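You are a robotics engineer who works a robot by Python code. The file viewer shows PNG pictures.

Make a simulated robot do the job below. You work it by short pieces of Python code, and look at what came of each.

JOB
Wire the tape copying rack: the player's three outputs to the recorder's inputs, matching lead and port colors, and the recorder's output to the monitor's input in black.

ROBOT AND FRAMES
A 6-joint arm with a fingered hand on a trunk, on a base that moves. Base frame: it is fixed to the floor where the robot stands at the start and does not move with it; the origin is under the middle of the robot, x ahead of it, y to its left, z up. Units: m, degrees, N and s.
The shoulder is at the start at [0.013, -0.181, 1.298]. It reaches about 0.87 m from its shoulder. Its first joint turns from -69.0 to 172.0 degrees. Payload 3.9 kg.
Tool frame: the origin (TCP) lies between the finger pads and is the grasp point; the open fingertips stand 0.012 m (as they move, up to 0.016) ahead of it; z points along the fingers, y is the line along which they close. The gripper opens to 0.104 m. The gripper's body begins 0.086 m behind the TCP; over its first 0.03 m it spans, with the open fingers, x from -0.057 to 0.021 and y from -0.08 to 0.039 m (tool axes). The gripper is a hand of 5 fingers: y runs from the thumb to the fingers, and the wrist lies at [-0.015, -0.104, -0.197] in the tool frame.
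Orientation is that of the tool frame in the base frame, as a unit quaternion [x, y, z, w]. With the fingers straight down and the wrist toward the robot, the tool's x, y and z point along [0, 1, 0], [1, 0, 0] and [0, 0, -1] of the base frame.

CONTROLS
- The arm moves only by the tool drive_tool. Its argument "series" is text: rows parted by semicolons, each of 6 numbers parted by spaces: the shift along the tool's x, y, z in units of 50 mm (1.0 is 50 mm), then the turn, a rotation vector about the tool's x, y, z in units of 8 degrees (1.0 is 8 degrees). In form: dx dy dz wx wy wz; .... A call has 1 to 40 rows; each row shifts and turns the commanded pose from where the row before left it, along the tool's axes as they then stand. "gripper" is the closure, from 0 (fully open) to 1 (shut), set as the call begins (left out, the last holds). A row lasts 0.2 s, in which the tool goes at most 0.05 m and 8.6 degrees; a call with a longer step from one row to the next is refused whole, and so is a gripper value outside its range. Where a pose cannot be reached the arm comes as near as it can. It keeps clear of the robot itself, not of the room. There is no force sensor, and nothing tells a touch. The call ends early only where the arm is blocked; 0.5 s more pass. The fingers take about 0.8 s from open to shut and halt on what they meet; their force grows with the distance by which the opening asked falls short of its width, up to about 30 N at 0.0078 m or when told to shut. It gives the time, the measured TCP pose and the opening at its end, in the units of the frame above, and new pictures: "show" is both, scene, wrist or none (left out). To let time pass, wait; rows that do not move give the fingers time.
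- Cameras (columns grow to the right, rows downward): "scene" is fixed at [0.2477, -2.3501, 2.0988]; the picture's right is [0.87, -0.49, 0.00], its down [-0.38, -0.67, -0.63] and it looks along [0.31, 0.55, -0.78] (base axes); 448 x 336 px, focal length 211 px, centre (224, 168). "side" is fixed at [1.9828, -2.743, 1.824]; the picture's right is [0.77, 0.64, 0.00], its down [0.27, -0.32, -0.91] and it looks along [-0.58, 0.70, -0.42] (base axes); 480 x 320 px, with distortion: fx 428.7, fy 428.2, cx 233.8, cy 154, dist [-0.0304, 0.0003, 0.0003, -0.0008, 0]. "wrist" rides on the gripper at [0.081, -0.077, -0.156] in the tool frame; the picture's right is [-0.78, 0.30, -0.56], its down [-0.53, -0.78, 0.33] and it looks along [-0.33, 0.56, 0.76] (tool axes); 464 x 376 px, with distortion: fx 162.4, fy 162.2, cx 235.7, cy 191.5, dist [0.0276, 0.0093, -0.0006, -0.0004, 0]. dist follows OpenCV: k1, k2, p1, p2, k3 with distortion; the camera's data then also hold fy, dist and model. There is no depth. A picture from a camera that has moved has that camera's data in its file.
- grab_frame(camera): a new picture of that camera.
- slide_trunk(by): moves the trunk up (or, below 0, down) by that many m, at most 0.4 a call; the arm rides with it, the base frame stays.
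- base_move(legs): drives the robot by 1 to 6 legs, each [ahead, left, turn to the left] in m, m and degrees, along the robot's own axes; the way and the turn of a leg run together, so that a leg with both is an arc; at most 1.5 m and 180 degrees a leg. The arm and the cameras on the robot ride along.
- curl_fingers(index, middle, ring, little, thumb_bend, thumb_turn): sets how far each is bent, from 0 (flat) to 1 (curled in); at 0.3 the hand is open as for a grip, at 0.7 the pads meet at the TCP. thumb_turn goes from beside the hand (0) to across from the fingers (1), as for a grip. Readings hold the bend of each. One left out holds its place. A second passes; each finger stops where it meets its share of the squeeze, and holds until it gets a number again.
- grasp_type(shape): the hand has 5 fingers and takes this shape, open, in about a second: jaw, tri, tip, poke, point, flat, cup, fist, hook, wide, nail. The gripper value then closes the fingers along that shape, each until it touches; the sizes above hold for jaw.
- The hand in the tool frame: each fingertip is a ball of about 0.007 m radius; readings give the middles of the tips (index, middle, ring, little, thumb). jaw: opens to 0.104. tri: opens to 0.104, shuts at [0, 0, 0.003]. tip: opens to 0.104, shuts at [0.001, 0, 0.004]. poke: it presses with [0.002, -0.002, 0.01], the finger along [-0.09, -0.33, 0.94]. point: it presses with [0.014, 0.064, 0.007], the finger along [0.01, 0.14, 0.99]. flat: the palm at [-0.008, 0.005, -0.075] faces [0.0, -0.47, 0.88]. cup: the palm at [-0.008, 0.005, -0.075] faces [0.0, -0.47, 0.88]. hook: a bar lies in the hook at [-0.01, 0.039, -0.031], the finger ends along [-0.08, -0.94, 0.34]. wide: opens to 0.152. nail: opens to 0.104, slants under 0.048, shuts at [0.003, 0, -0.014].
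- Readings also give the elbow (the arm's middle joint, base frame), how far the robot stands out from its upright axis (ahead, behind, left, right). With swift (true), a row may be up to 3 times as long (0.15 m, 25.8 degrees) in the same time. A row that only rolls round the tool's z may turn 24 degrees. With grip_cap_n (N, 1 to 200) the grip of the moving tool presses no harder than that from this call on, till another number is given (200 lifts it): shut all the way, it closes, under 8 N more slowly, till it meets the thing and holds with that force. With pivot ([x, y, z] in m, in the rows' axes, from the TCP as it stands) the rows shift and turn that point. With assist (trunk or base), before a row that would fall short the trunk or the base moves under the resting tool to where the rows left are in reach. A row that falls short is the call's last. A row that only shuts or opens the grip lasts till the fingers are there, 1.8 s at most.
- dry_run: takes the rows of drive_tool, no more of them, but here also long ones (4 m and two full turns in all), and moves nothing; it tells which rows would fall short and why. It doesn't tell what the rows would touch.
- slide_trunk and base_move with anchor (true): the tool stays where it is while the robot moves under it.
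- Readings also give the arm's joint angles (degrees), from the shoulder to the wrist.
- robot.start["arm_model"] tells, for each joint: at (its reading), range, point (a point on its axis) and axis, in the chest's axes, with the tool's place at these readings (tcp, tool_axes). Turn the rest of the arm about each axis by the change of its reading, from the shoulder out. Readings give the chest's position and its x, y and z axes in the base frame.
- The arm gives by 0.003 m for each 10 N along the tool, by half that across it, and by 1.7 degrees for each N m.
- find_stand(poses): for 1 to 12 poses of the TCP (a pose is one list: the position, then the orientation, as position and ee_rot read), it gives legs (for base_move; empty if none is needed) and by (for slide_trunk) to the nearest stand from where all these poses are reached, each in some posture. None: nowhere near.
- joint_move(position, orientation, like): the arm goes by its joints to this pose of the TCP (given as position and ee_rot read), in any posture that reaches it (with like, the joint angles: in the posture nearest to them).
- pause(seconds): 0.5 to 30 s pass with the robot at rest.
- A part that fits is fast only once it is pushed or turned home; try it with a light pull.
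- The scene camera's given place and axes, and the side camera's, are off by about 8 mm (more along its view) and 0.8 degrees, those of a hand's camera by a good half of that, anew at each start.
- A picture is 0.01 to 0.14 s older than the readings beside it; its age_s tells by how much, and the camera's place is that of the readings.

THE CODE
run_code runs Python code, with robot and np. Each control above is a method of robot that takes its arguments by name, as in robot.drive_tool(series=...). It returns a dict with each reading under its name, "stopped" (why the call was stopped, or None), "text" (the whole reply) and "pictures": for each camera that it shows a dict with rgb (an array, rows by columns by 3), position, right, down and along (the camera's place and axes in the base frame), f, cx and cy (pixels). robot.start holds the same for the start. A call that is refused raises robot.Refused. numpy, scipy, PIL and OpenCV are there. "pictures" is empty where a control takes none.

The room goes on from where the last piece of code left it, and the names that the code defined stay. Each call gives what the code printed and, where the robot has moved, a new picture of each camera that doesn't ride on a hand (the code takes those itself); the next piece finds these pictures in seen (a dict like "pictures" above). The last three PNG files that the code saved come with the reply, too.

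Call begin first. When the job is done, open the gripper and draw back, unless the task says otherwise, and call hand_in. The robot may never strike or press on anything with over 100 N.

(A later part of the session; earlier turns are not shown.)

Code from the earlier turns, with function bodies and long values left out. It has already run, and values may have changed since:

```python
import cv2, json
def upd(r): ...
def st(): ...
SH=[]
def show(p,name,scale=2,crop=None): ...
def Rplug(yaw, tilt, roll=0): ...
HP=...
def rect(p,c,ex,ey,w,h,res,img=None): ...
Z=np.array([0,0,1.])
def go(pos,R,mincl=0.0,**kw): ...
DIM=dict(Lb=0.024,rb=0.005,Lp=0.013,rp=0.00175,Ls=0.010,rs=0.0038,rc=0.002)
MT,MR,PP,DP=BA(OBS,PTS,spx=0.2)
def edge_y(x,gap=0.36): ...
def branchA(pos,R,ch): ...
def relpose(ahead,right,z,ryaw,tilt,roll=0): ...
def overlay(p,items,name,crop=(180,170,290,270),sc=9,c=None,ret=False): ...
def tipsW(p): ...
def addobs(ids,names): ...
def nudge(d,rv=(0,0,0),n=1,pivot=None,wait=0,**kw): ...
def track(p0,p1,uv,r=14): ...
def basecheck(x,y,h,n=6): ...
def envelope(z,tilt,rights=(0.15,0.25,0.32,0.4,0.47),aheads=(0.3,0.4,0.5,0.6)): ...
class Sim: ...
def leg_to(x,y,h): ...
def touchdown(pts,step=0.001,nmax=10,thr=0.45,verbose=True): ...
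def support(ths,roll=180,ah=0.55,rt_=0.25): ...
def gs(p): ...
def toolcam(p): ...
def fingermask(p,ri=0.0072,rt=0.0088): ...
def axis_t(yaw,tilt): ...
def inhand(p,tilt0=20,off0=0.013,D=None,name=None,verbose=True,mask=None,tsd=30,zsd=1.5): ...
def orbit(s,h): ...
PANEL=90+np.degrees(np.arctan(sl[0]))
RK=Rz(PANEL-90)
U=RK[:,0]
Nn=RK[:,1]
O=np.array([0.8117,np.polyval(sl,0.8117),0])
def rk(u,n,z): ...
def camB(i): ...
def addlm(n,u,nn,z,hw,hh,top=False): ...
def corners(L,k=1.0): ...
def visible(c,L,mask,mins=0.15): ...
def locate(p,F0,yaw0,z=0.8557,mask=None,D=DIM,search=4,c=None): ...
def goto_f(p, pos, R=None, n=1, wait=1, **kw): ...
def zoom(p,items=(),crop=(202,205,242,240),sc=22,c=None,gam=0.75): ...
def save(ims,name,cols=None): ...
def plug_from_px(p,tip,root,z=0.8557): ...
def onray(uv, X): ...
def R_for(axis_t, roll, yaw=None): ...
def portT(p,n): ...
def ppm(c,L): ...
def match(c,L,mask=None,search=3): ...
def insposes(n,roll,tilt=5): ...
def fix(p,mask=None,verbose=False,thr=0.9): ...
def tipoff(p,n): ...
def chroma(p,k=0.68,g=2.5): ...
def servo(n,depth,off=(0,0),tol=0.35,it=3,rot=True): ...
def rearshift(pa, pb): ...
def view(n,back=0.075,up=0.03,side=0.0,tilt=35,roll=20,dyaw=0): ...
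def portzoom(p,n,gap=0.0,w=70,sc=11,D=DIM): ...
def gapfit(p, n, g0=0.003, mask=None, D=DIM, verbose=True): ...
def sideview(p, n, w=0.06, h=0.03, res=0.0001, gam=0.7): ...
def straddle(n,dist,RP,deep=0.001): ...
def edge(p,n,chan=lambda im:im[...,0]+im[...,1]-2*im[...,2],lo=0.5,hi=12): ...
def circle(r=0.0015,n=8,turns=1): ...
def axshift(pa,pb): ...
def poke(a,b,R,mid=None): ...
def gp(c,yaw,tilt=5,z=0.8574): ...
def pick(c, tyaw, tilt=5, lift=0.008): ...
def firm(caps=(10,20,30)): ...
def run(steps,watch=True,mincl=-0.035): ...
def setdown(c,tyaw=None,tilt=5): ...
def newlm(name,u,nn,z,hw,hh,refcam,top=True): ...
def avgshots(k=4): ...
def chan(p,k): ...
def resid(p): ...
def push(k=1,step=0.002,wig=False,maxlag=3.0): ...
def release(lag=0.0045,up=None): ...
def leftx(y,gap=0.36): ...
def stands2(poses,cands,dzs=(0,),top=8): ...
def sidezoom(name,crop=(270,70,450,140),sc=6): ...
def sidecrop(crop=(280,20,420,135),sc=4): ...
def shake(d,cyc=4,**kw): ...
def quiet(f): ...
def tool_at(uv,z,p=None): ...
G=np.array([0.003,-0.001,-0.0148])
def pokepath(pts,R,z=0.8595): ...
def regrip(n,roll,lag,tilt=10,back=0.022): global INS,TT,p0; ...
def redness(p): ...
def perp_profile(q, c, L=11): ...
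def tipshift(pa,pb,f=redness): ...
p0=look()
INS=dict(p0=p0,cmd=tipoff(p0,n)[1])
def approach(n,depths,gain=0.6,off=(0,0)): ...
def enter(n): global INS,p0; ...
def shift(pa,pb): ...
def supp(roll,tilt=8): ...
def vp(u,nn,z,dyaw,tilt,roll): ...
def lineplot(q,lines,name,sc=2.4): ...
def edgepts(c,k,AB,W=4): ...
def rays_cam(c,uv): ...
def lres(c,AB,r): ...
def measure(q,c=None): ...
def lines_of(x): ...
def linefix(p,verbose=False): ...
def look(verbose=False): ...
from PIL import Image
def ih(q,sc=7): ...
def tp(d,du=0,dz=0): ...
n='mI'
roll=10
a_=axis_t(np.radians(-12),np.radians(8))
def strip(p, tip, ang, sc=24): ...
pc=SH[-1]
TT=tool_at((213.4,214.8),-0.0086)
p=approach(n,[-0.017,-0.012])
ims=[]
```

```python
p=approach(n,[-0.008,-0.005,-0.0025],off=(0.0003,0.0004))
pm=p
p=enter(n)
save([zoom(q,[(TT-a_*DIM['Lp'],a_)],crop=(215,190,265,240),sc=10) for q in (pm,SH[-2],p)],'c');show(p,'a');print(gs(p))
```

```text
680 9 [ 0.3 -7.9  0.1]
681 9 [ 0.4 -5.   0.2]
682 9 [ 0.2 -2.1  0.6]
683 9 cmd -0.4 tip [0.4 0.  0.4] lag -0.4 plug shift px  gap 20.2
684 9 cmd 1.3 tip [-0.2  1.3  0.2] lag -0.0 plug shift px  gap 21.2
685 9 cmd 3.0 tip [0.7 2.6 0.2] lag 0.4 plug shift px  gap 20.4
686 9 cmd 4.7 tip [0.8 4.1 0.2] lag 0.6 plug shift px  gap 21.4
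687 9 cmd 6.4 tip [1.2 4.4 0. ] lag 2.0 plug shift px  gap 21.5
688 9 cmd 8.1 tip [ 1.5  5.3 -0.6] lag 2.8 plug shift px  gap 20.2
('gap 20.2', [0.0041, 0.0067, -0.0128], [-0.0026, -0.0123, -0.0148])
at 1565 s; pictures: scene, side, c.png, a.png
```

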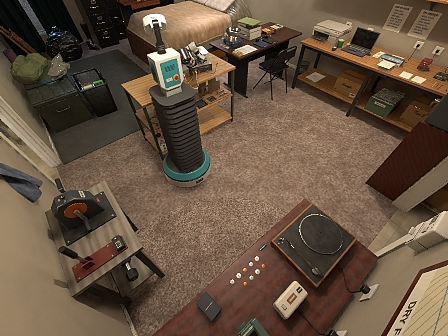

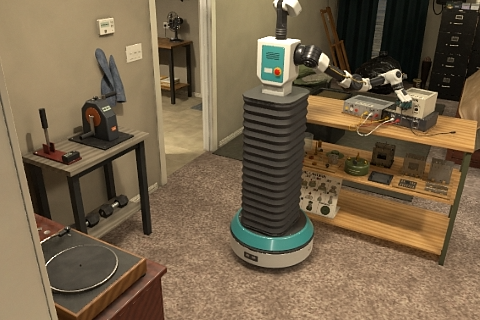

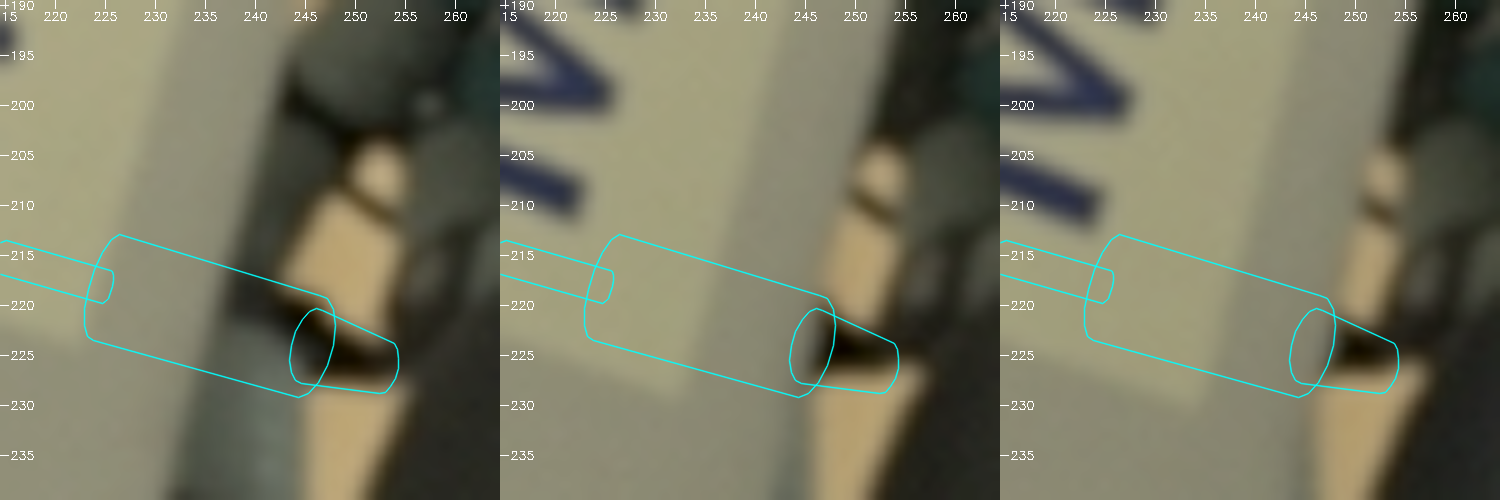

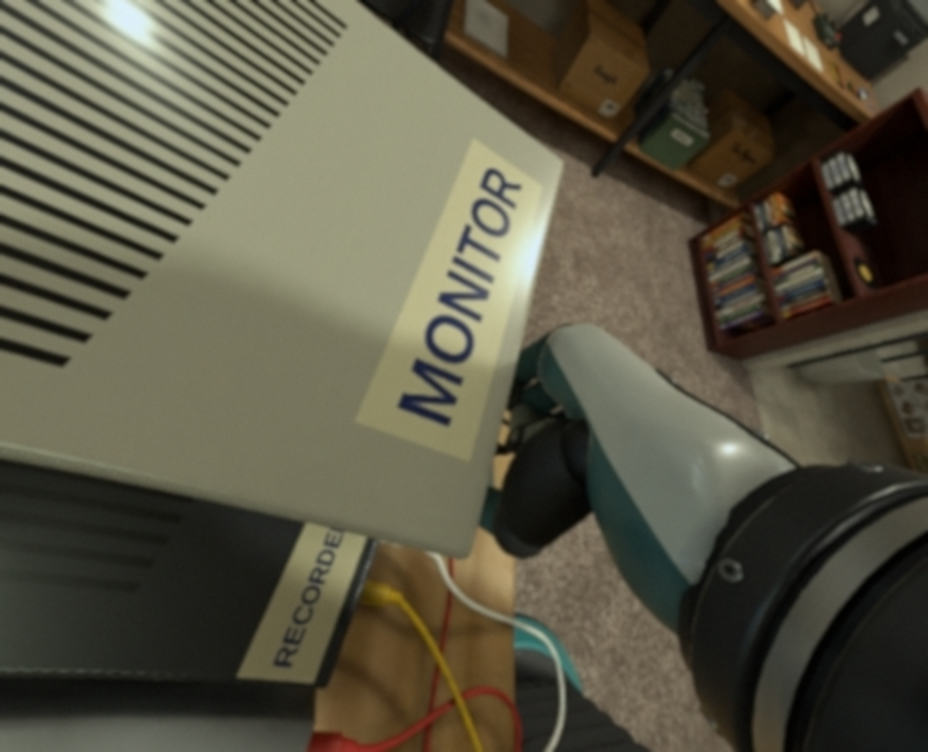

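```python
nudge(-Nn*0.0035,n=2,wait=1);INS['cmd']-=3.5;p=look();print(tipoff(p,n),gs(p))
ims=[cv2.putText(zoom(SH[i],[(TT-a_*DIM['Lp'],a_)],crop=(234,208,264,238),sc=14),str(i),(340,400),0,0.8,(255,255,0),2) for i in range(682,690)]
save(ims,'c',4)
for i in range(682,690): print(i,tipoff(SH[i],n),gs(SH[i]))
Image.fromarray(sidecrop((385,85,435,125),16)).save('b.png')
```

```text
[ 0.6  4.8 -0.1] ('gap 19.2', [0.0041, 0.0067, -0.0128], [-0.0008, -0.0117, -0.0156])
682 [ 0.2 -2.1  0.6] ('gap 20.2', [0.0038, 0.0077, -0.0135], [0.0008, -0.0121, -0.0161])
683 [0.4 0.  0.4] ('gap 20.2', [0.0038, 0.0077, -0.0135], [0.0008, -0.0121, -0.0161])
684 [-0.2  1.3  0.2] ('gap 21.2', [0.0038, 0.0077, -0.0135], [-0.0005, -0.0129, -0.0157])
685 [0.7 2.6 0.2] ('gap 20.4', [0.004, 0.0067, -0.0135], [-0.0007, -0.0131, -0.015])
686 [0.8 4.1 0.2] ('gap 21.4', [0.0041, 0.0084, -0.0124], [-0.0008, -0.0123, -0.0145])
687 [1.2 4.4 0. ] ('gap 21.5', [0.0041, 0.0084, -0.0124], [-0.0014, -0.0122, -0.0152])
688 [ 1.5  5.3 -0.6] ('gap 20.2', [0.0041, 0.0067, -0.0128], [-0.0026, -0.0123, -0.0148])
689 [ 0.6  4.8 -0.1] ('gap 19.2', [0.0041, 0.0067, -0.0128], [-0.0008, -0.0117, -0.0156])
at 1566 s; pictures: scene, side, c.png, b.png
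```

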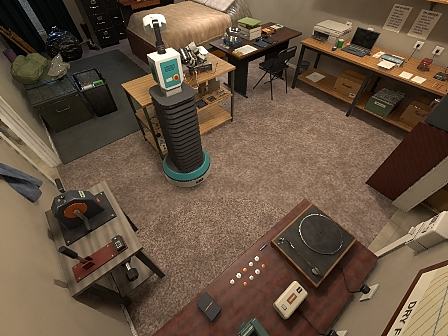

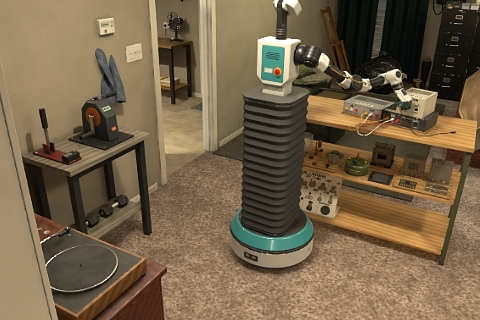

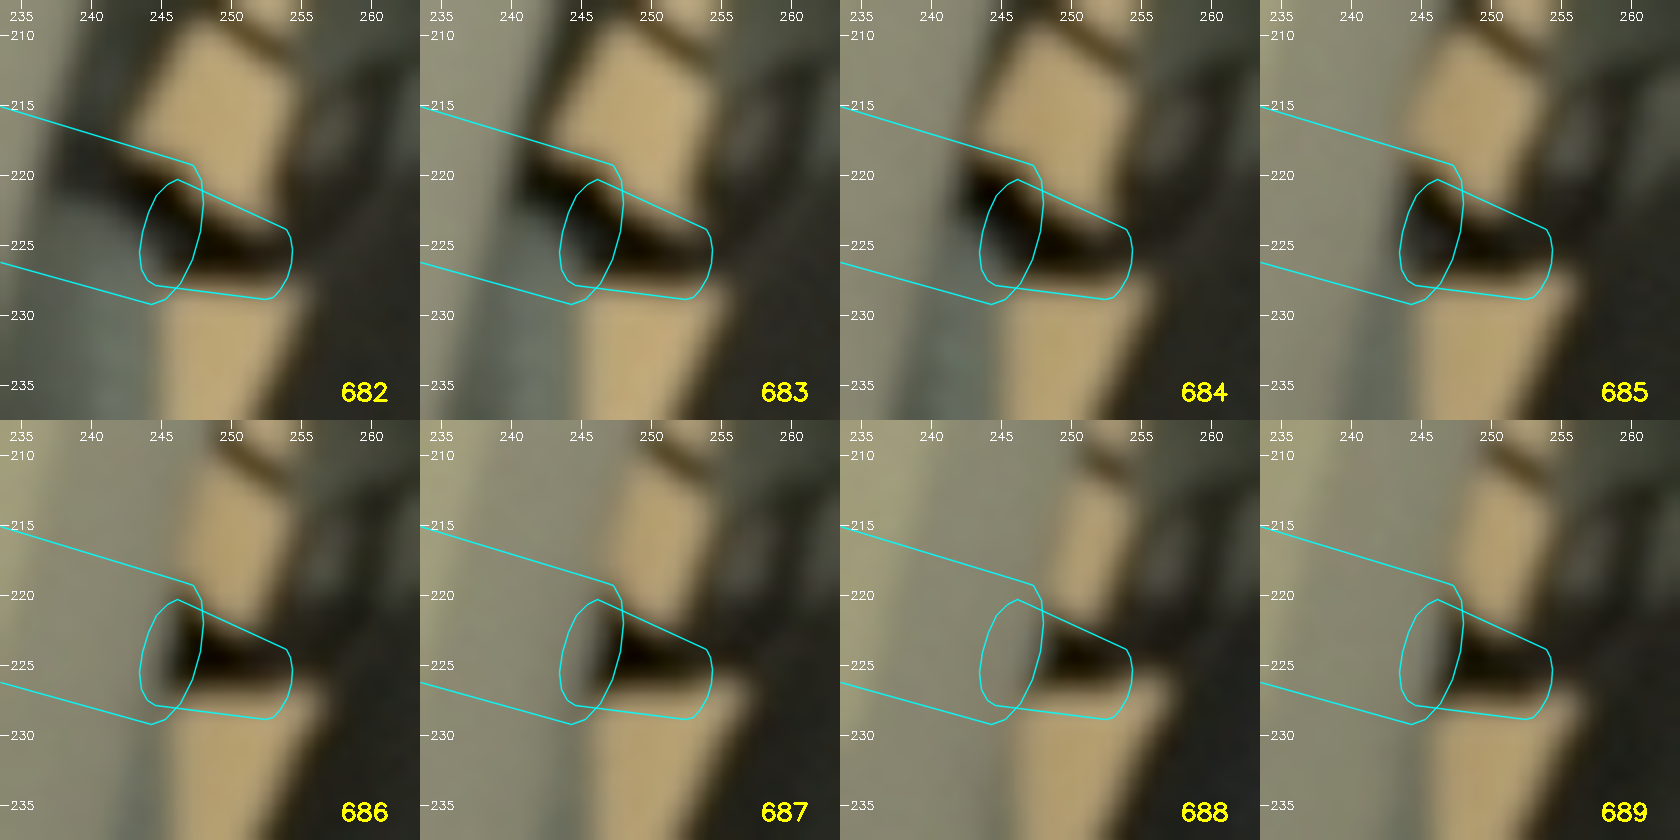

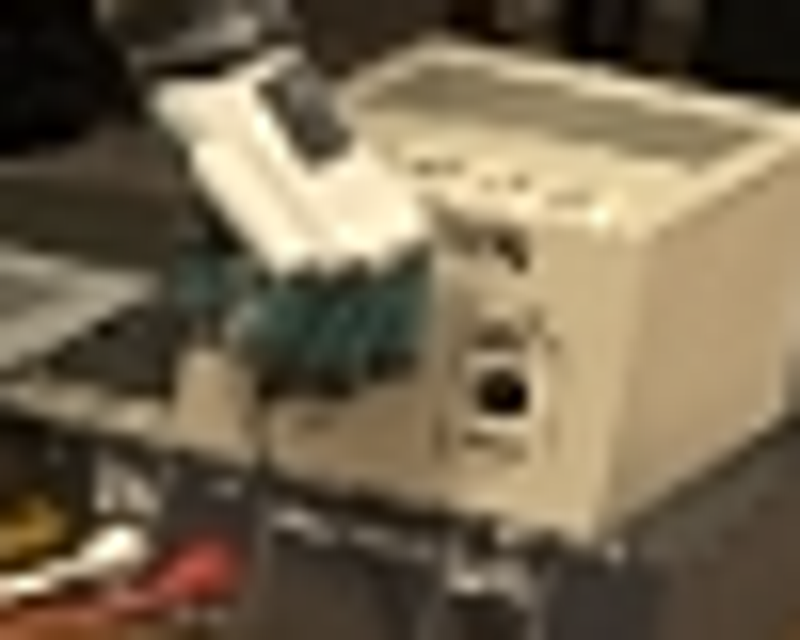

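```python
nudge(-U*0.0028,n=3,wait=1);p=look();print(tipoff(p,n),gs(p));i0=p['id']
INS['cmd']=tipoff(p,n)[1]
p=push(1,step=0.0015,wig=True,maxlag=2.4);print(gs(p))
p=push(3,step=0.0015,maxlag=2.0);print(gs(p))
ims=[cv2.putText(zoom(q,[(TT-a_*DIM['Lp'],a_)],crop=(234,208,264,238),sc=12),str(q['id']),(280,340),0,0.8,(255,255,0),2) for q in SH[i0:]]
save(ims,'c',5);show(p,'a')
```

```text
[-1.7  4.1  0.3] ('gap 21.0', [0.0045, 0.0081, -0.0127], [0.0002, -0.0123, -0.0149])
691 9 cmd 5.6 tip [-2.4  5.5  0.8] lag 0.1 plug shift px  gap 20.5
('gap 20.5', [0.0045, 0.0081, -0.0127], [-0.0002, -0.0117, -0.0154])
692 9 cmd 7.1 tip [-1.9  5.8  0.8] lag 1.3 plug shift px  gap 20.5
693 9 cmd 8.6 tip [-1.6  6.4  0.4] lag 2.2 plug shift px  gap 20.5
('gap 20.5', [0.0045, 0.0081, -0.0127], [-0.0002, -0.0117, -0.0154])
at 1574 s; pictures: scene, side, c.png, a.png
```

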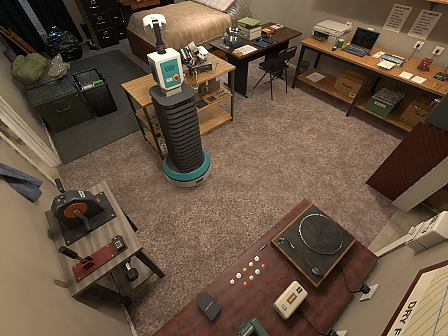

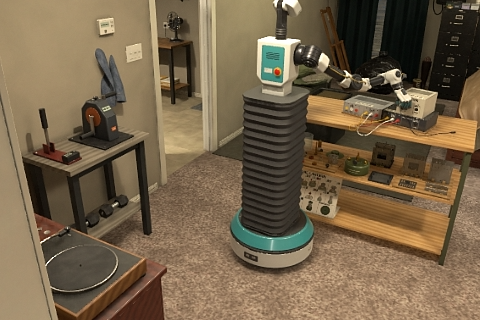

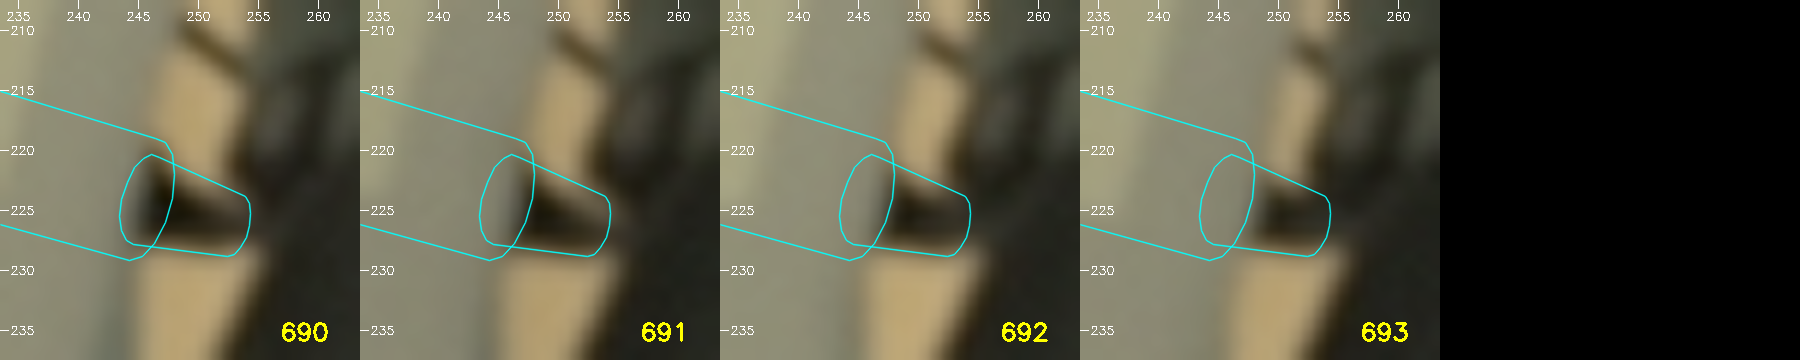

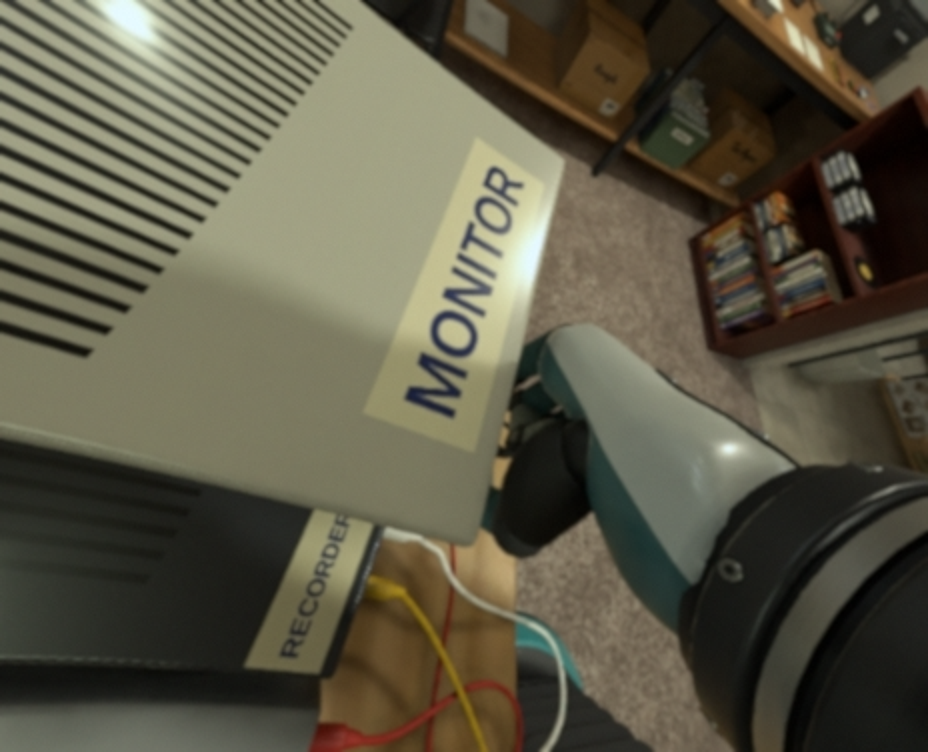

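```python
nudge(-Nn*0.002-U*0.0015,n=3,wait=1);INS['cmd']-=2
upd(robot.drive_tool(series='0 0 0 0 0 0;0 0 0 0 0 0',gripper=1,grip_cap_n=15))
p=look();print(tipoff(p,n),gs(p),INS['cmd']);i0=p['id']
for k in range(3):
    p=push(1,step=0.0015,wig=True,maxlag=2.4);print(gs(p))
    if INS['cmd']-tipoff(p,n)[1]>2.4: break
ims=[cv2.putText(zoom(q,[(TT-a_*DIM['Lp'],a_)],crop=(234,208,264,238),sc=12),str(q['id']),(280,340),0,0.8,(255,255,0),2) for q in SH[i0:]]
save(ims,'c',4);show(p,'a')
```

```text
[-4.4  7.9  1.1] ('gap 19.5', [0.0027, 0.0079, -0.0117], [-0.0013, -0.0108, -0.0156]) 6.6
695 10 cmd 8.1 tip [-3.7  7.1  0.1] lag 1.0 plug shift px  gap 21.6
('gap 21.6', [0.0058, 0.0084, -0.0129], [0.0, -0.0121, -0.0163])
696 7 cmd 9.6 tip [-3.6  8.9  0.3] lag 0.7 plug shift px  gap 21.3
('gap 21.3', [0.0058, 0.0084, -0.0129], [0.0003, -0.012, -0.0159])
697 7 cmd 11.1 tip [-4.  10.8  1.2] lag 0.3 plug shift px  gap 19.5
('gap 19.5', [0.004, 0.0072, -0.0131], [-0.0007, -0.0115, -0.0161])
at 1587 s; pictures: scene, side, c.png, a.png
```

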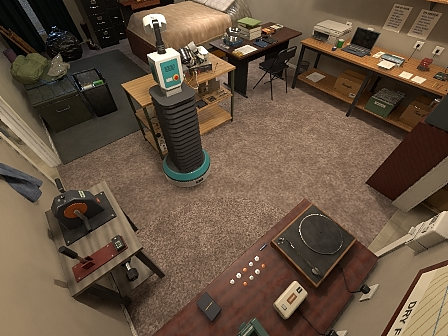

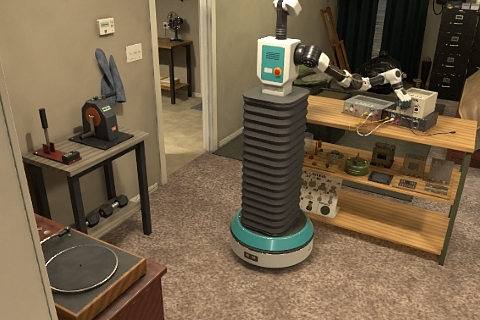

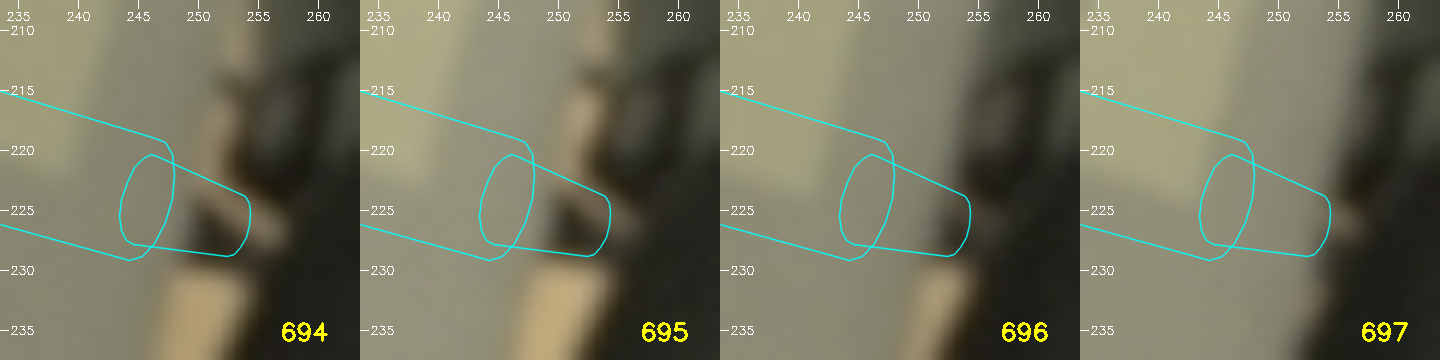

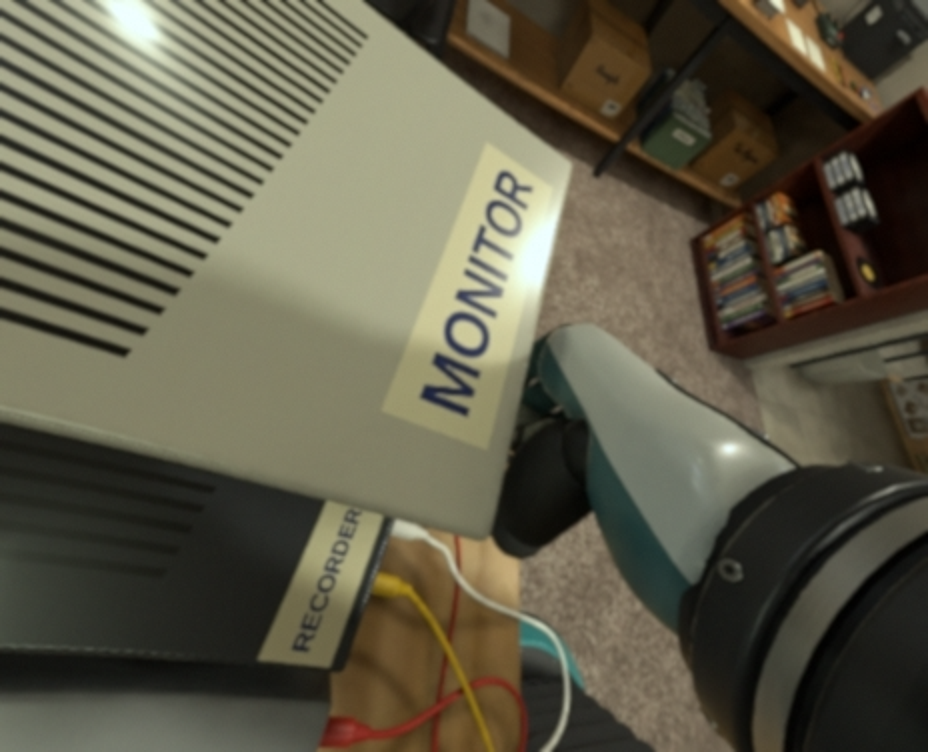

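```python
p1=release(0.0005)
nudge(-Nn*0.035+Z*0.008,n=4,wait=1);pa=look(True)
pb=view(n,0.075,0.045,0,24,10)
st()
save([sideview(q,n) for q in (pa,pb) if q is not None],'c',1);show(pb or pa,'a');Image.fromarray(sidecrop((380,70,480,150),8)).save('b.png')
```

```text
eased [-3.9 10.9  1.2]
fix 700 10 dp [-1.1 -1.1  0.5] [ 0.03  0.02 -0.06] med px 0.06
fix 701 15 dp [-0.5 -1.1  0.9] [-0.    0.11 -0.07] med px 0.04
t 1595.1 pos [1.1921, -0.1509, 1.0224] q [0.724, 0.652, 0.09, -0.204] w 0.0206 J [12.5, 49.4, 0.0, 89.4, 18.4, -86.7, 107.6] elbow [1.0659, -0.5418, 1.1402]
at 1595 s; pictures: scene, side, c.png, a.png, b.png
```

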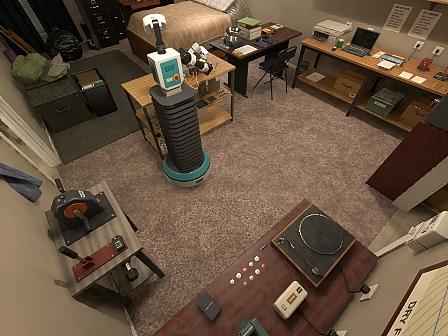

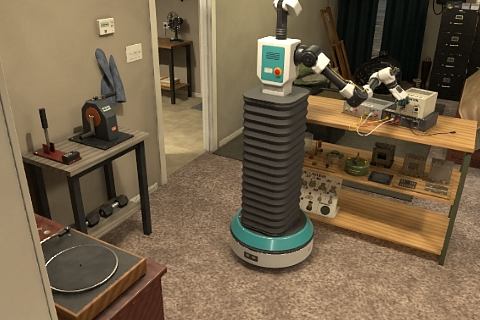

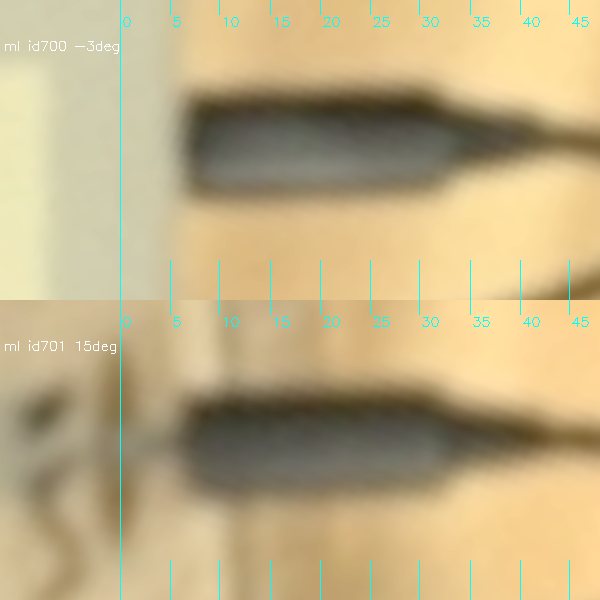

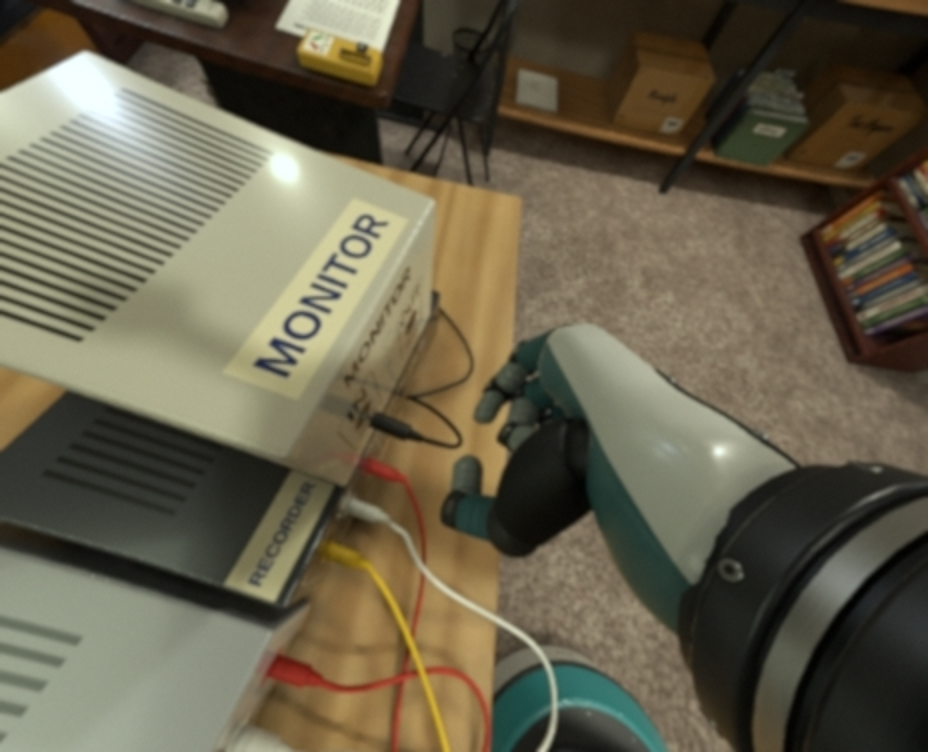

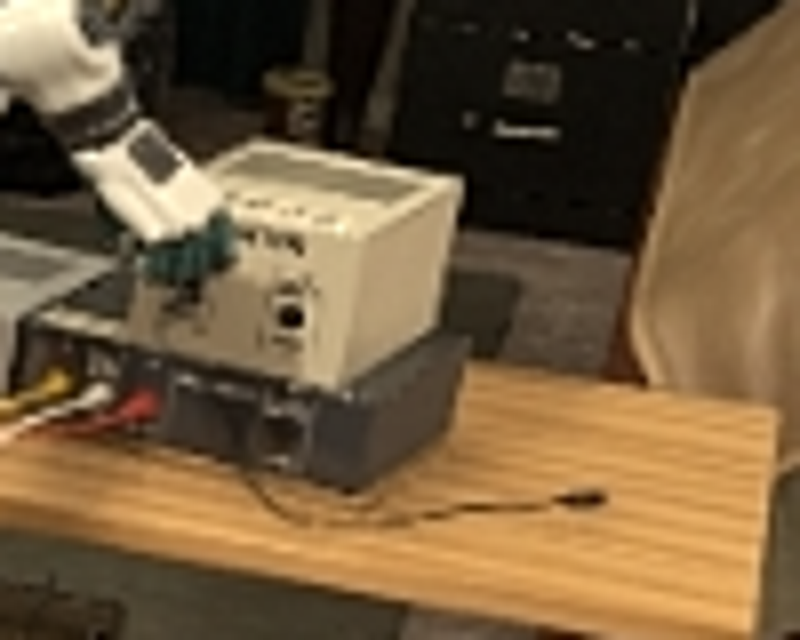

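```python
def regrip2(n,roll,back,depth,tilt=12,dyaw=1.5,dz=-0.0005):
    global TT,INS,p0
    RG=Rplug(PANEL+dyaw,tilt,roll);zt=-RG[:,2];zt=zt-Nn*(zt@Nn);zt/=np.linalg.norm(zt)
    tgt=PP[n]-Nn*back+Z*dz
    if go(tgt+zt*0.022-Nn*0.004-RG@G,RG,-0.03) is None: return
    p=look()
    for k in range(4):
        goto_f(p,tgt-RG@G,RG if k==0 else None,n=4 if k==0 else 2);p=look();RG=p['fR']
        e=(p['ftcp']+p['fR']@G-tgt)@RK*1e3;print('G err',np.round(e,1),p['nfix'])
        if abs(e[0])<0.6 and abs(e[2])<0.6 and abs(e[1])<0.8: break
    return p
po=regrip2(n,10,0.0245,0.007)
show(po,'a');st()
Image.fromarray(zoom(po,[(po['fR'].T@(PP[n]-Nn*0.0065-po['ftcp']),po['fR'].T@Nn)],crop=(205,190,265,245),sc=12)).save('c.png')
```

```text
G err [-0.1  0.4  0.3] 11
t 1599.2 pos [1.1951, -0.1036, 0.9778] q [0.719, 0.682, 0.016, -0.132] w 0.0206 J [36.2, 34.6, 0.0, 57.3, 1.7, -83.3, 85.4] elbow [0.9909, -0.4417, 1.1415]
at 1599 s; pictures: scene, side, a.png, c.png
```

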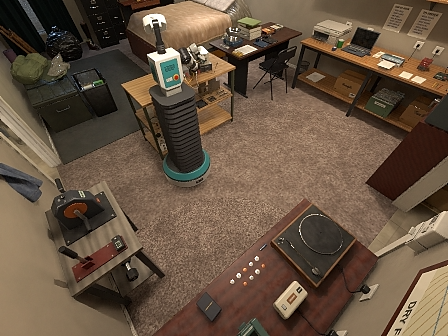

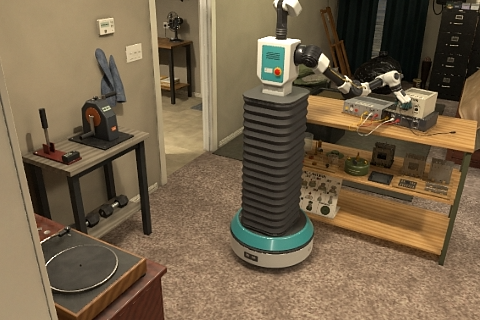

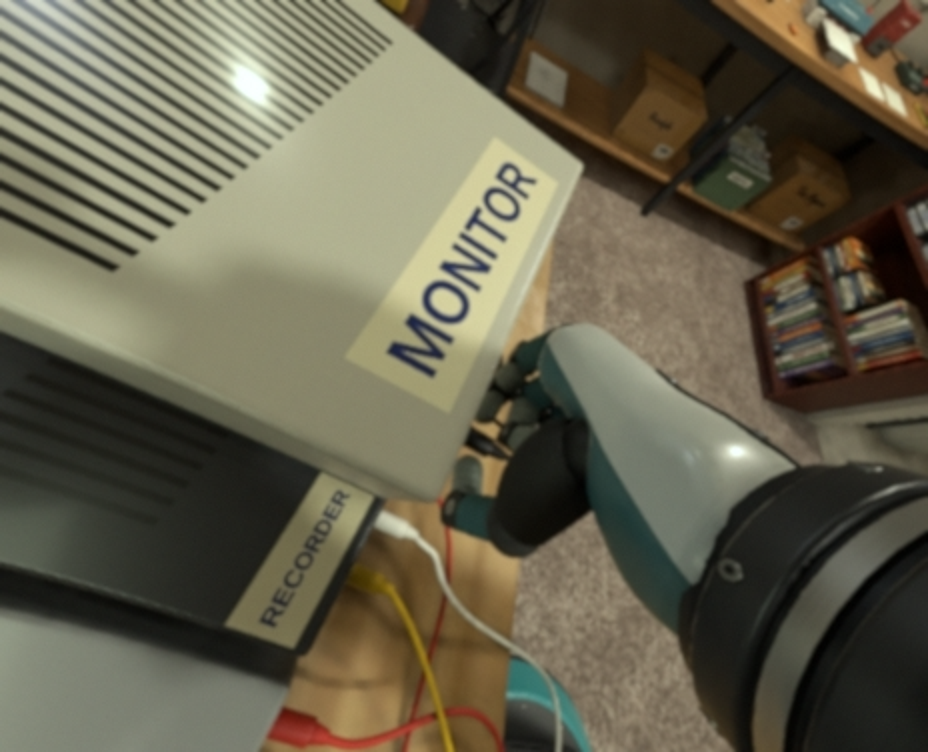

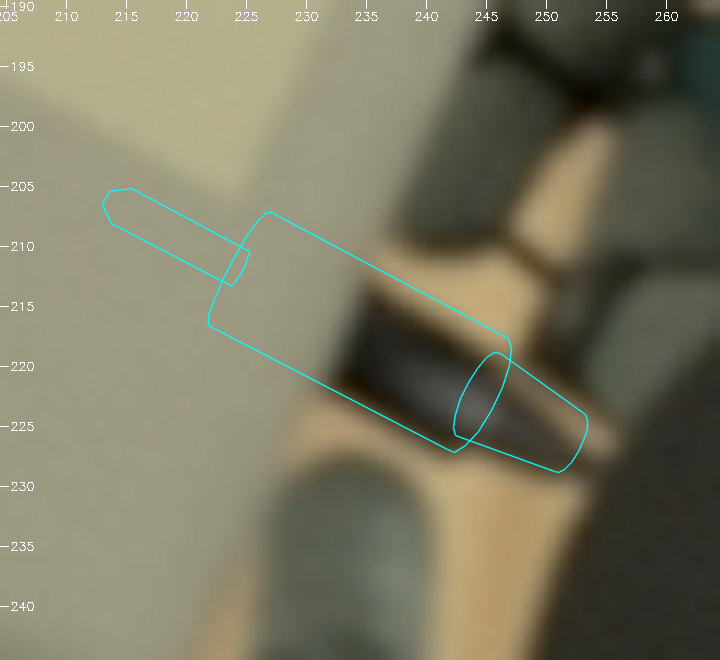

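```python
nudge(-Z*0.0015-U*0.0003,n=2,wait=1)
upd(robot.drive_tool(series='0 0 0 0 0 0',gripper=1,grip_cap_n=5));upd(robot.pause(seconds=0.5));firm((12,))
nudge(Z*0.0018,n=2,wait=1);firm((20,30))
p0=look();TT=p0['fR'].T@(PP[n]+Nn*0.007-p0['ftcp']);INS=dict(p0=p0,cmd=7.0);print(TT,(p0['ftcp']+p0['fR']@G-PP[n])@RK*1e3)
i0=p0['id']
p=push(2,step=0.002,maxlag=3)
p=push(6,wig=True,maxlag=4.9)
ims=[cv2.putText(zoom(q,[],crop=(228,198,268,240),sc=9),str(q['id']),(280,340),0,0.8,(255,255,0),2) for q in SH[i0:]]
save(ims,'c',5);show(p,'a')
```

```text
12 ('gap 22.0', [0.0043, 0.0092, -0.014], [0.0025, -0.0126, -0.0159])
20 ('gap 20.5', [0.0041, 0.0077, -0.0135], [0.0025, -0.0126, -0.0159])
30 ('gap 18.7', [0.0041, 0.0077, -0.0135], [0.0028, -0.0107, -0.0163])
[ 0.0341  0.0002 -0.0093] [ -0.6608 -24.6108  -0.8561]
708 11 cmd 9.0 tip [ 0.5  7.5 -0. ] lag 1.5 plug shift px  gap 19.2
709 11 cmd 11.0 tip [ 0.9  7.9 -0.4] lag 3.1 plug shift px  gap 19.2
710 11 cmd 13.0 tip [ 1.5  8.7 -0.6] lag 4.3 plug shift px  gap 18.6
711 11 cmd 15.0 tip [ 1.2 10.  -0.9] lag 5.0 plug shift px  gap 18.6
at 1613 s; pictures: scene, side, c.png, a.png
```

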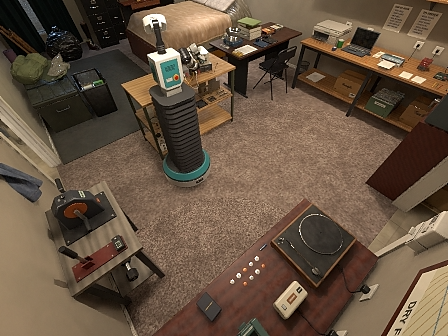

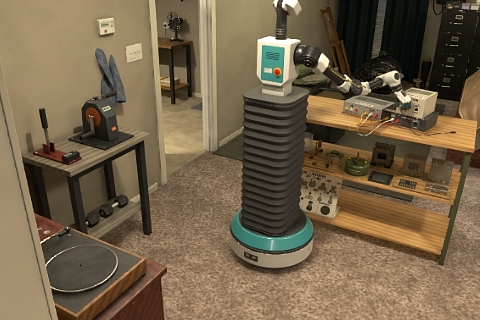

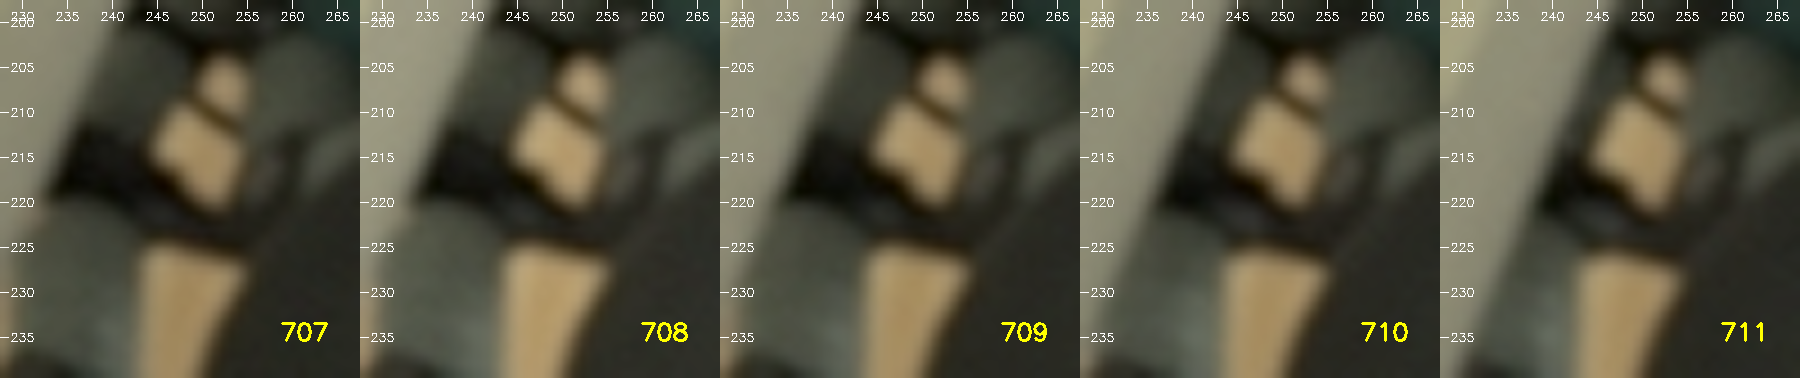

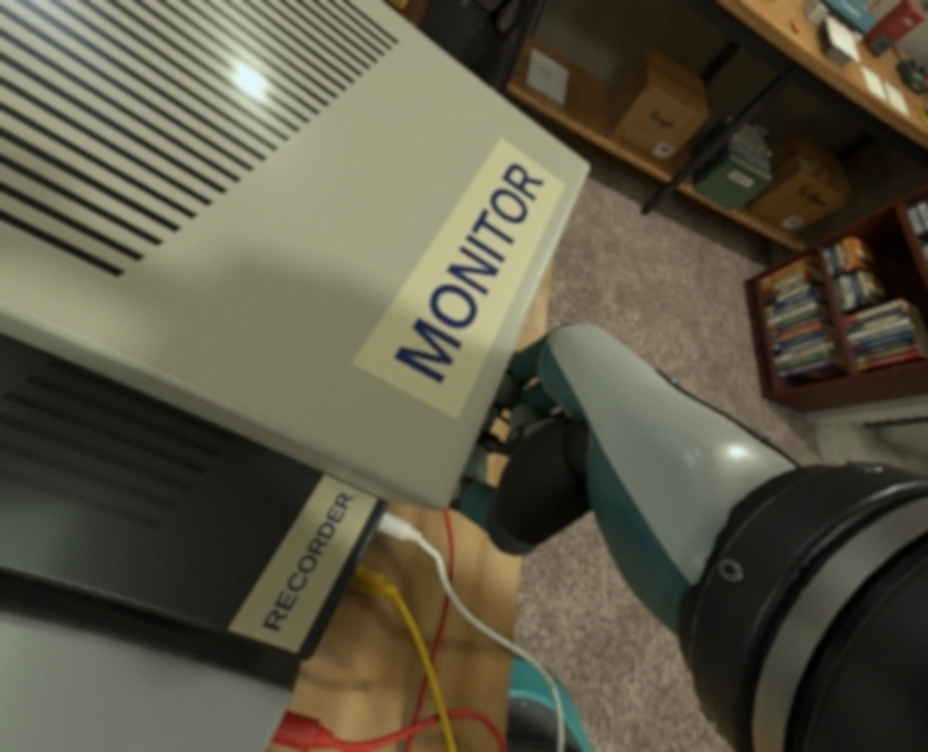

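```python
for q in SH[i0:]: print(q['id'],np.round((q['ftcp']-q['tcp'])@RK*1e3,1))
for k in range(5):
    lag=INS['cmd']-tipoff(p,n)[1]
    p=push(1,step=max(0,min(0.0015,(6.5-lag)*1e-3)),wig=True,maxlag=9);print('   dp',np.round((p['ftcp']-p['tcp'])@RK*1e3,1),gs(p))
    if tipoff(p,n)[1]>16: break
ims=[cv2.putText(zoom(q,[],crop=(228,198,268,240),sc=9),str(q['id']),(280,340),0,0.8,(255,255,0),2) for q in SH[-5:]]
save(ims,'c',5);show(p,'a')
```

```text
707 [-0.9 -2.1  0.9]
708 [ 0.5 -1.4 -0.1]
709 [ 0.5 -1.5 -0.1]
710 [ 0.4 -0.5  0.2]
711 [ 0.4 -0.8 -0.8]
712 11 cmd 16.5 tip [ 0.9 11.6 -1.2] lag 4.9 plug shift px  gap 18.2
   dp [-0.3 -0.9 -0.4] ('gap 18.2', [0.0042, 0.0072, -0.0142], [0.0033, -0.0109, -0.0163])
713 11 cmd 18.0 tip [ 0.7 13.7 -1.4] lag 4.3 plug shift px  gap 19.4
   dp [-0.3 -0.2  0. ] ('gap 19.4', [0.0042, 0.0072, -0.0142], [0.0035, -0.0122, -0.0149])
714 11 cmd 19.5 tip [ 0.6 14.7 -1.7] lag 4.8 plug shift px  gap 19.0
   dp [-0.  -0.2  1. ] ('gap 19.0', [0.0042, 0.0072, -0.0142], [0.0028, -0.0117, -0.0148])
715 11 cmd 21.0 tip [ 0.5 15.2 -1.7] lag 5.8 plug shift px  gap 19.0
   dp [-0.3 -0.8  0. ] ('gap 19.0', [0.0042, 0.0072, -0.0142], [0.0028, -0.0117, -0.0148])
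716 11 cmd 21.7 tip [ 0.5 15.4 -2.1] lag 6.3 plug shift px  gap 18.3
   dp [-0.3 -0.8  0. ] ('gap 18.3', [0.0042, 0.0072, -0.0142], [0.0029, -0.011, -0.016])
at 1629 s; pictures: scene, side, c.png, a.png
```

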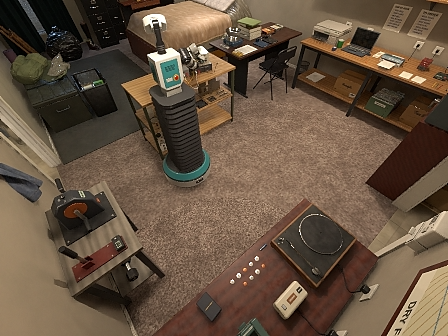

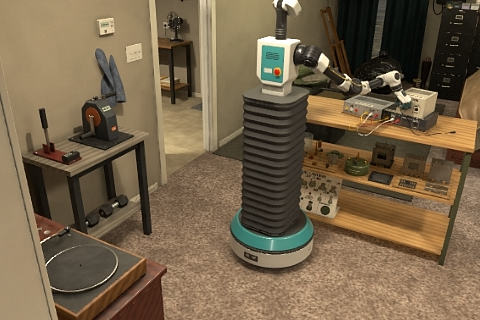

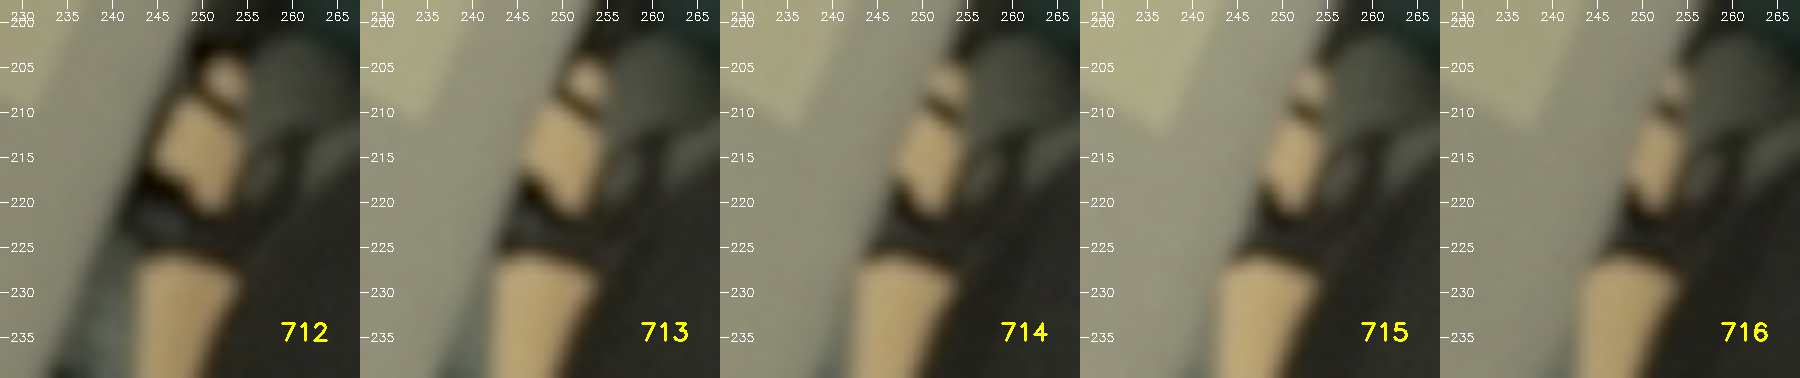

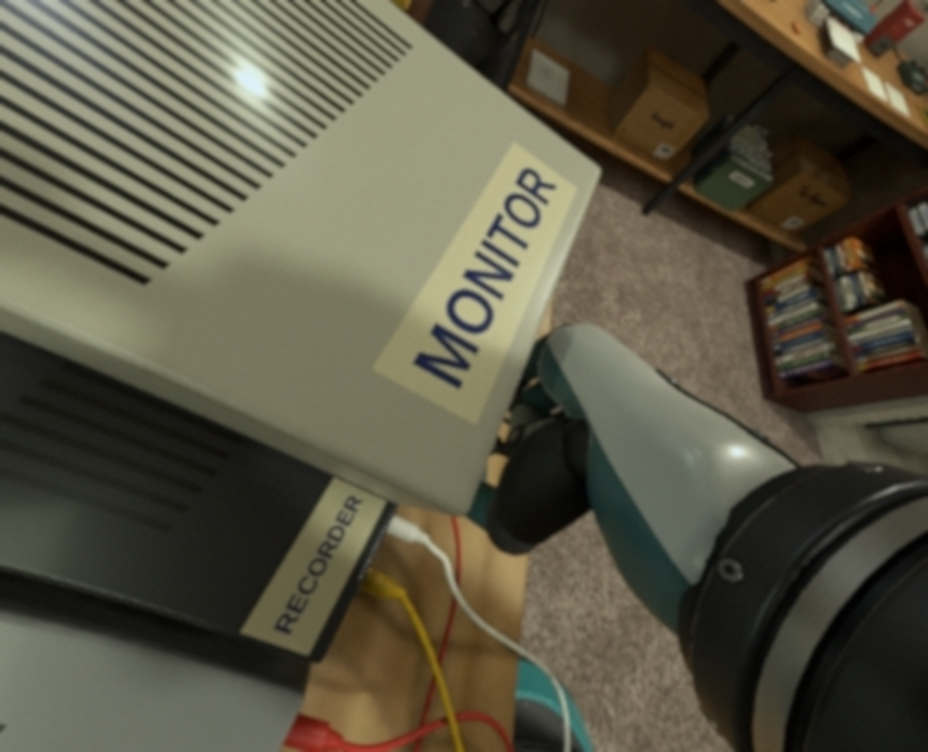

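```python
p1=release(0.006)
nudge(-Nn*0.045+Z*0.008,n=4,wait=1);pa=look(True)
pb=view(n,0.075,0.045,0,24,10)
st()
save([sideview(q,n) for q in (pa,pb) if q is not None],'c',1);show(pb or pa,'a');Image.fromarray(sidecrop((380,70,480,150),8)).save('b.png')
```

```text
eased [-0.2 14.2 -1.9]
fix 719 10 dp [-0.3 -0.1  0.2] [ 0.06  0.02 -0.09] med px 0.06
fix 720 14 dp [-0.6 -0.5  1.2] [ 0.11  0.02 -0.06] med px 0.07
t 1636.6 pos [1.1907, -0.1524, 1.0226] q [0.724, 0.653, 0.092, -0.203] w 0.0208 J [12.1, 49.4, 0.0, 90.0, 18.0, -86.7, 108.0] elbow [1.0668, -0.5431, 1.1441]
at 1637 s; pictures: scene, side, c.png, a.png, b.png
```

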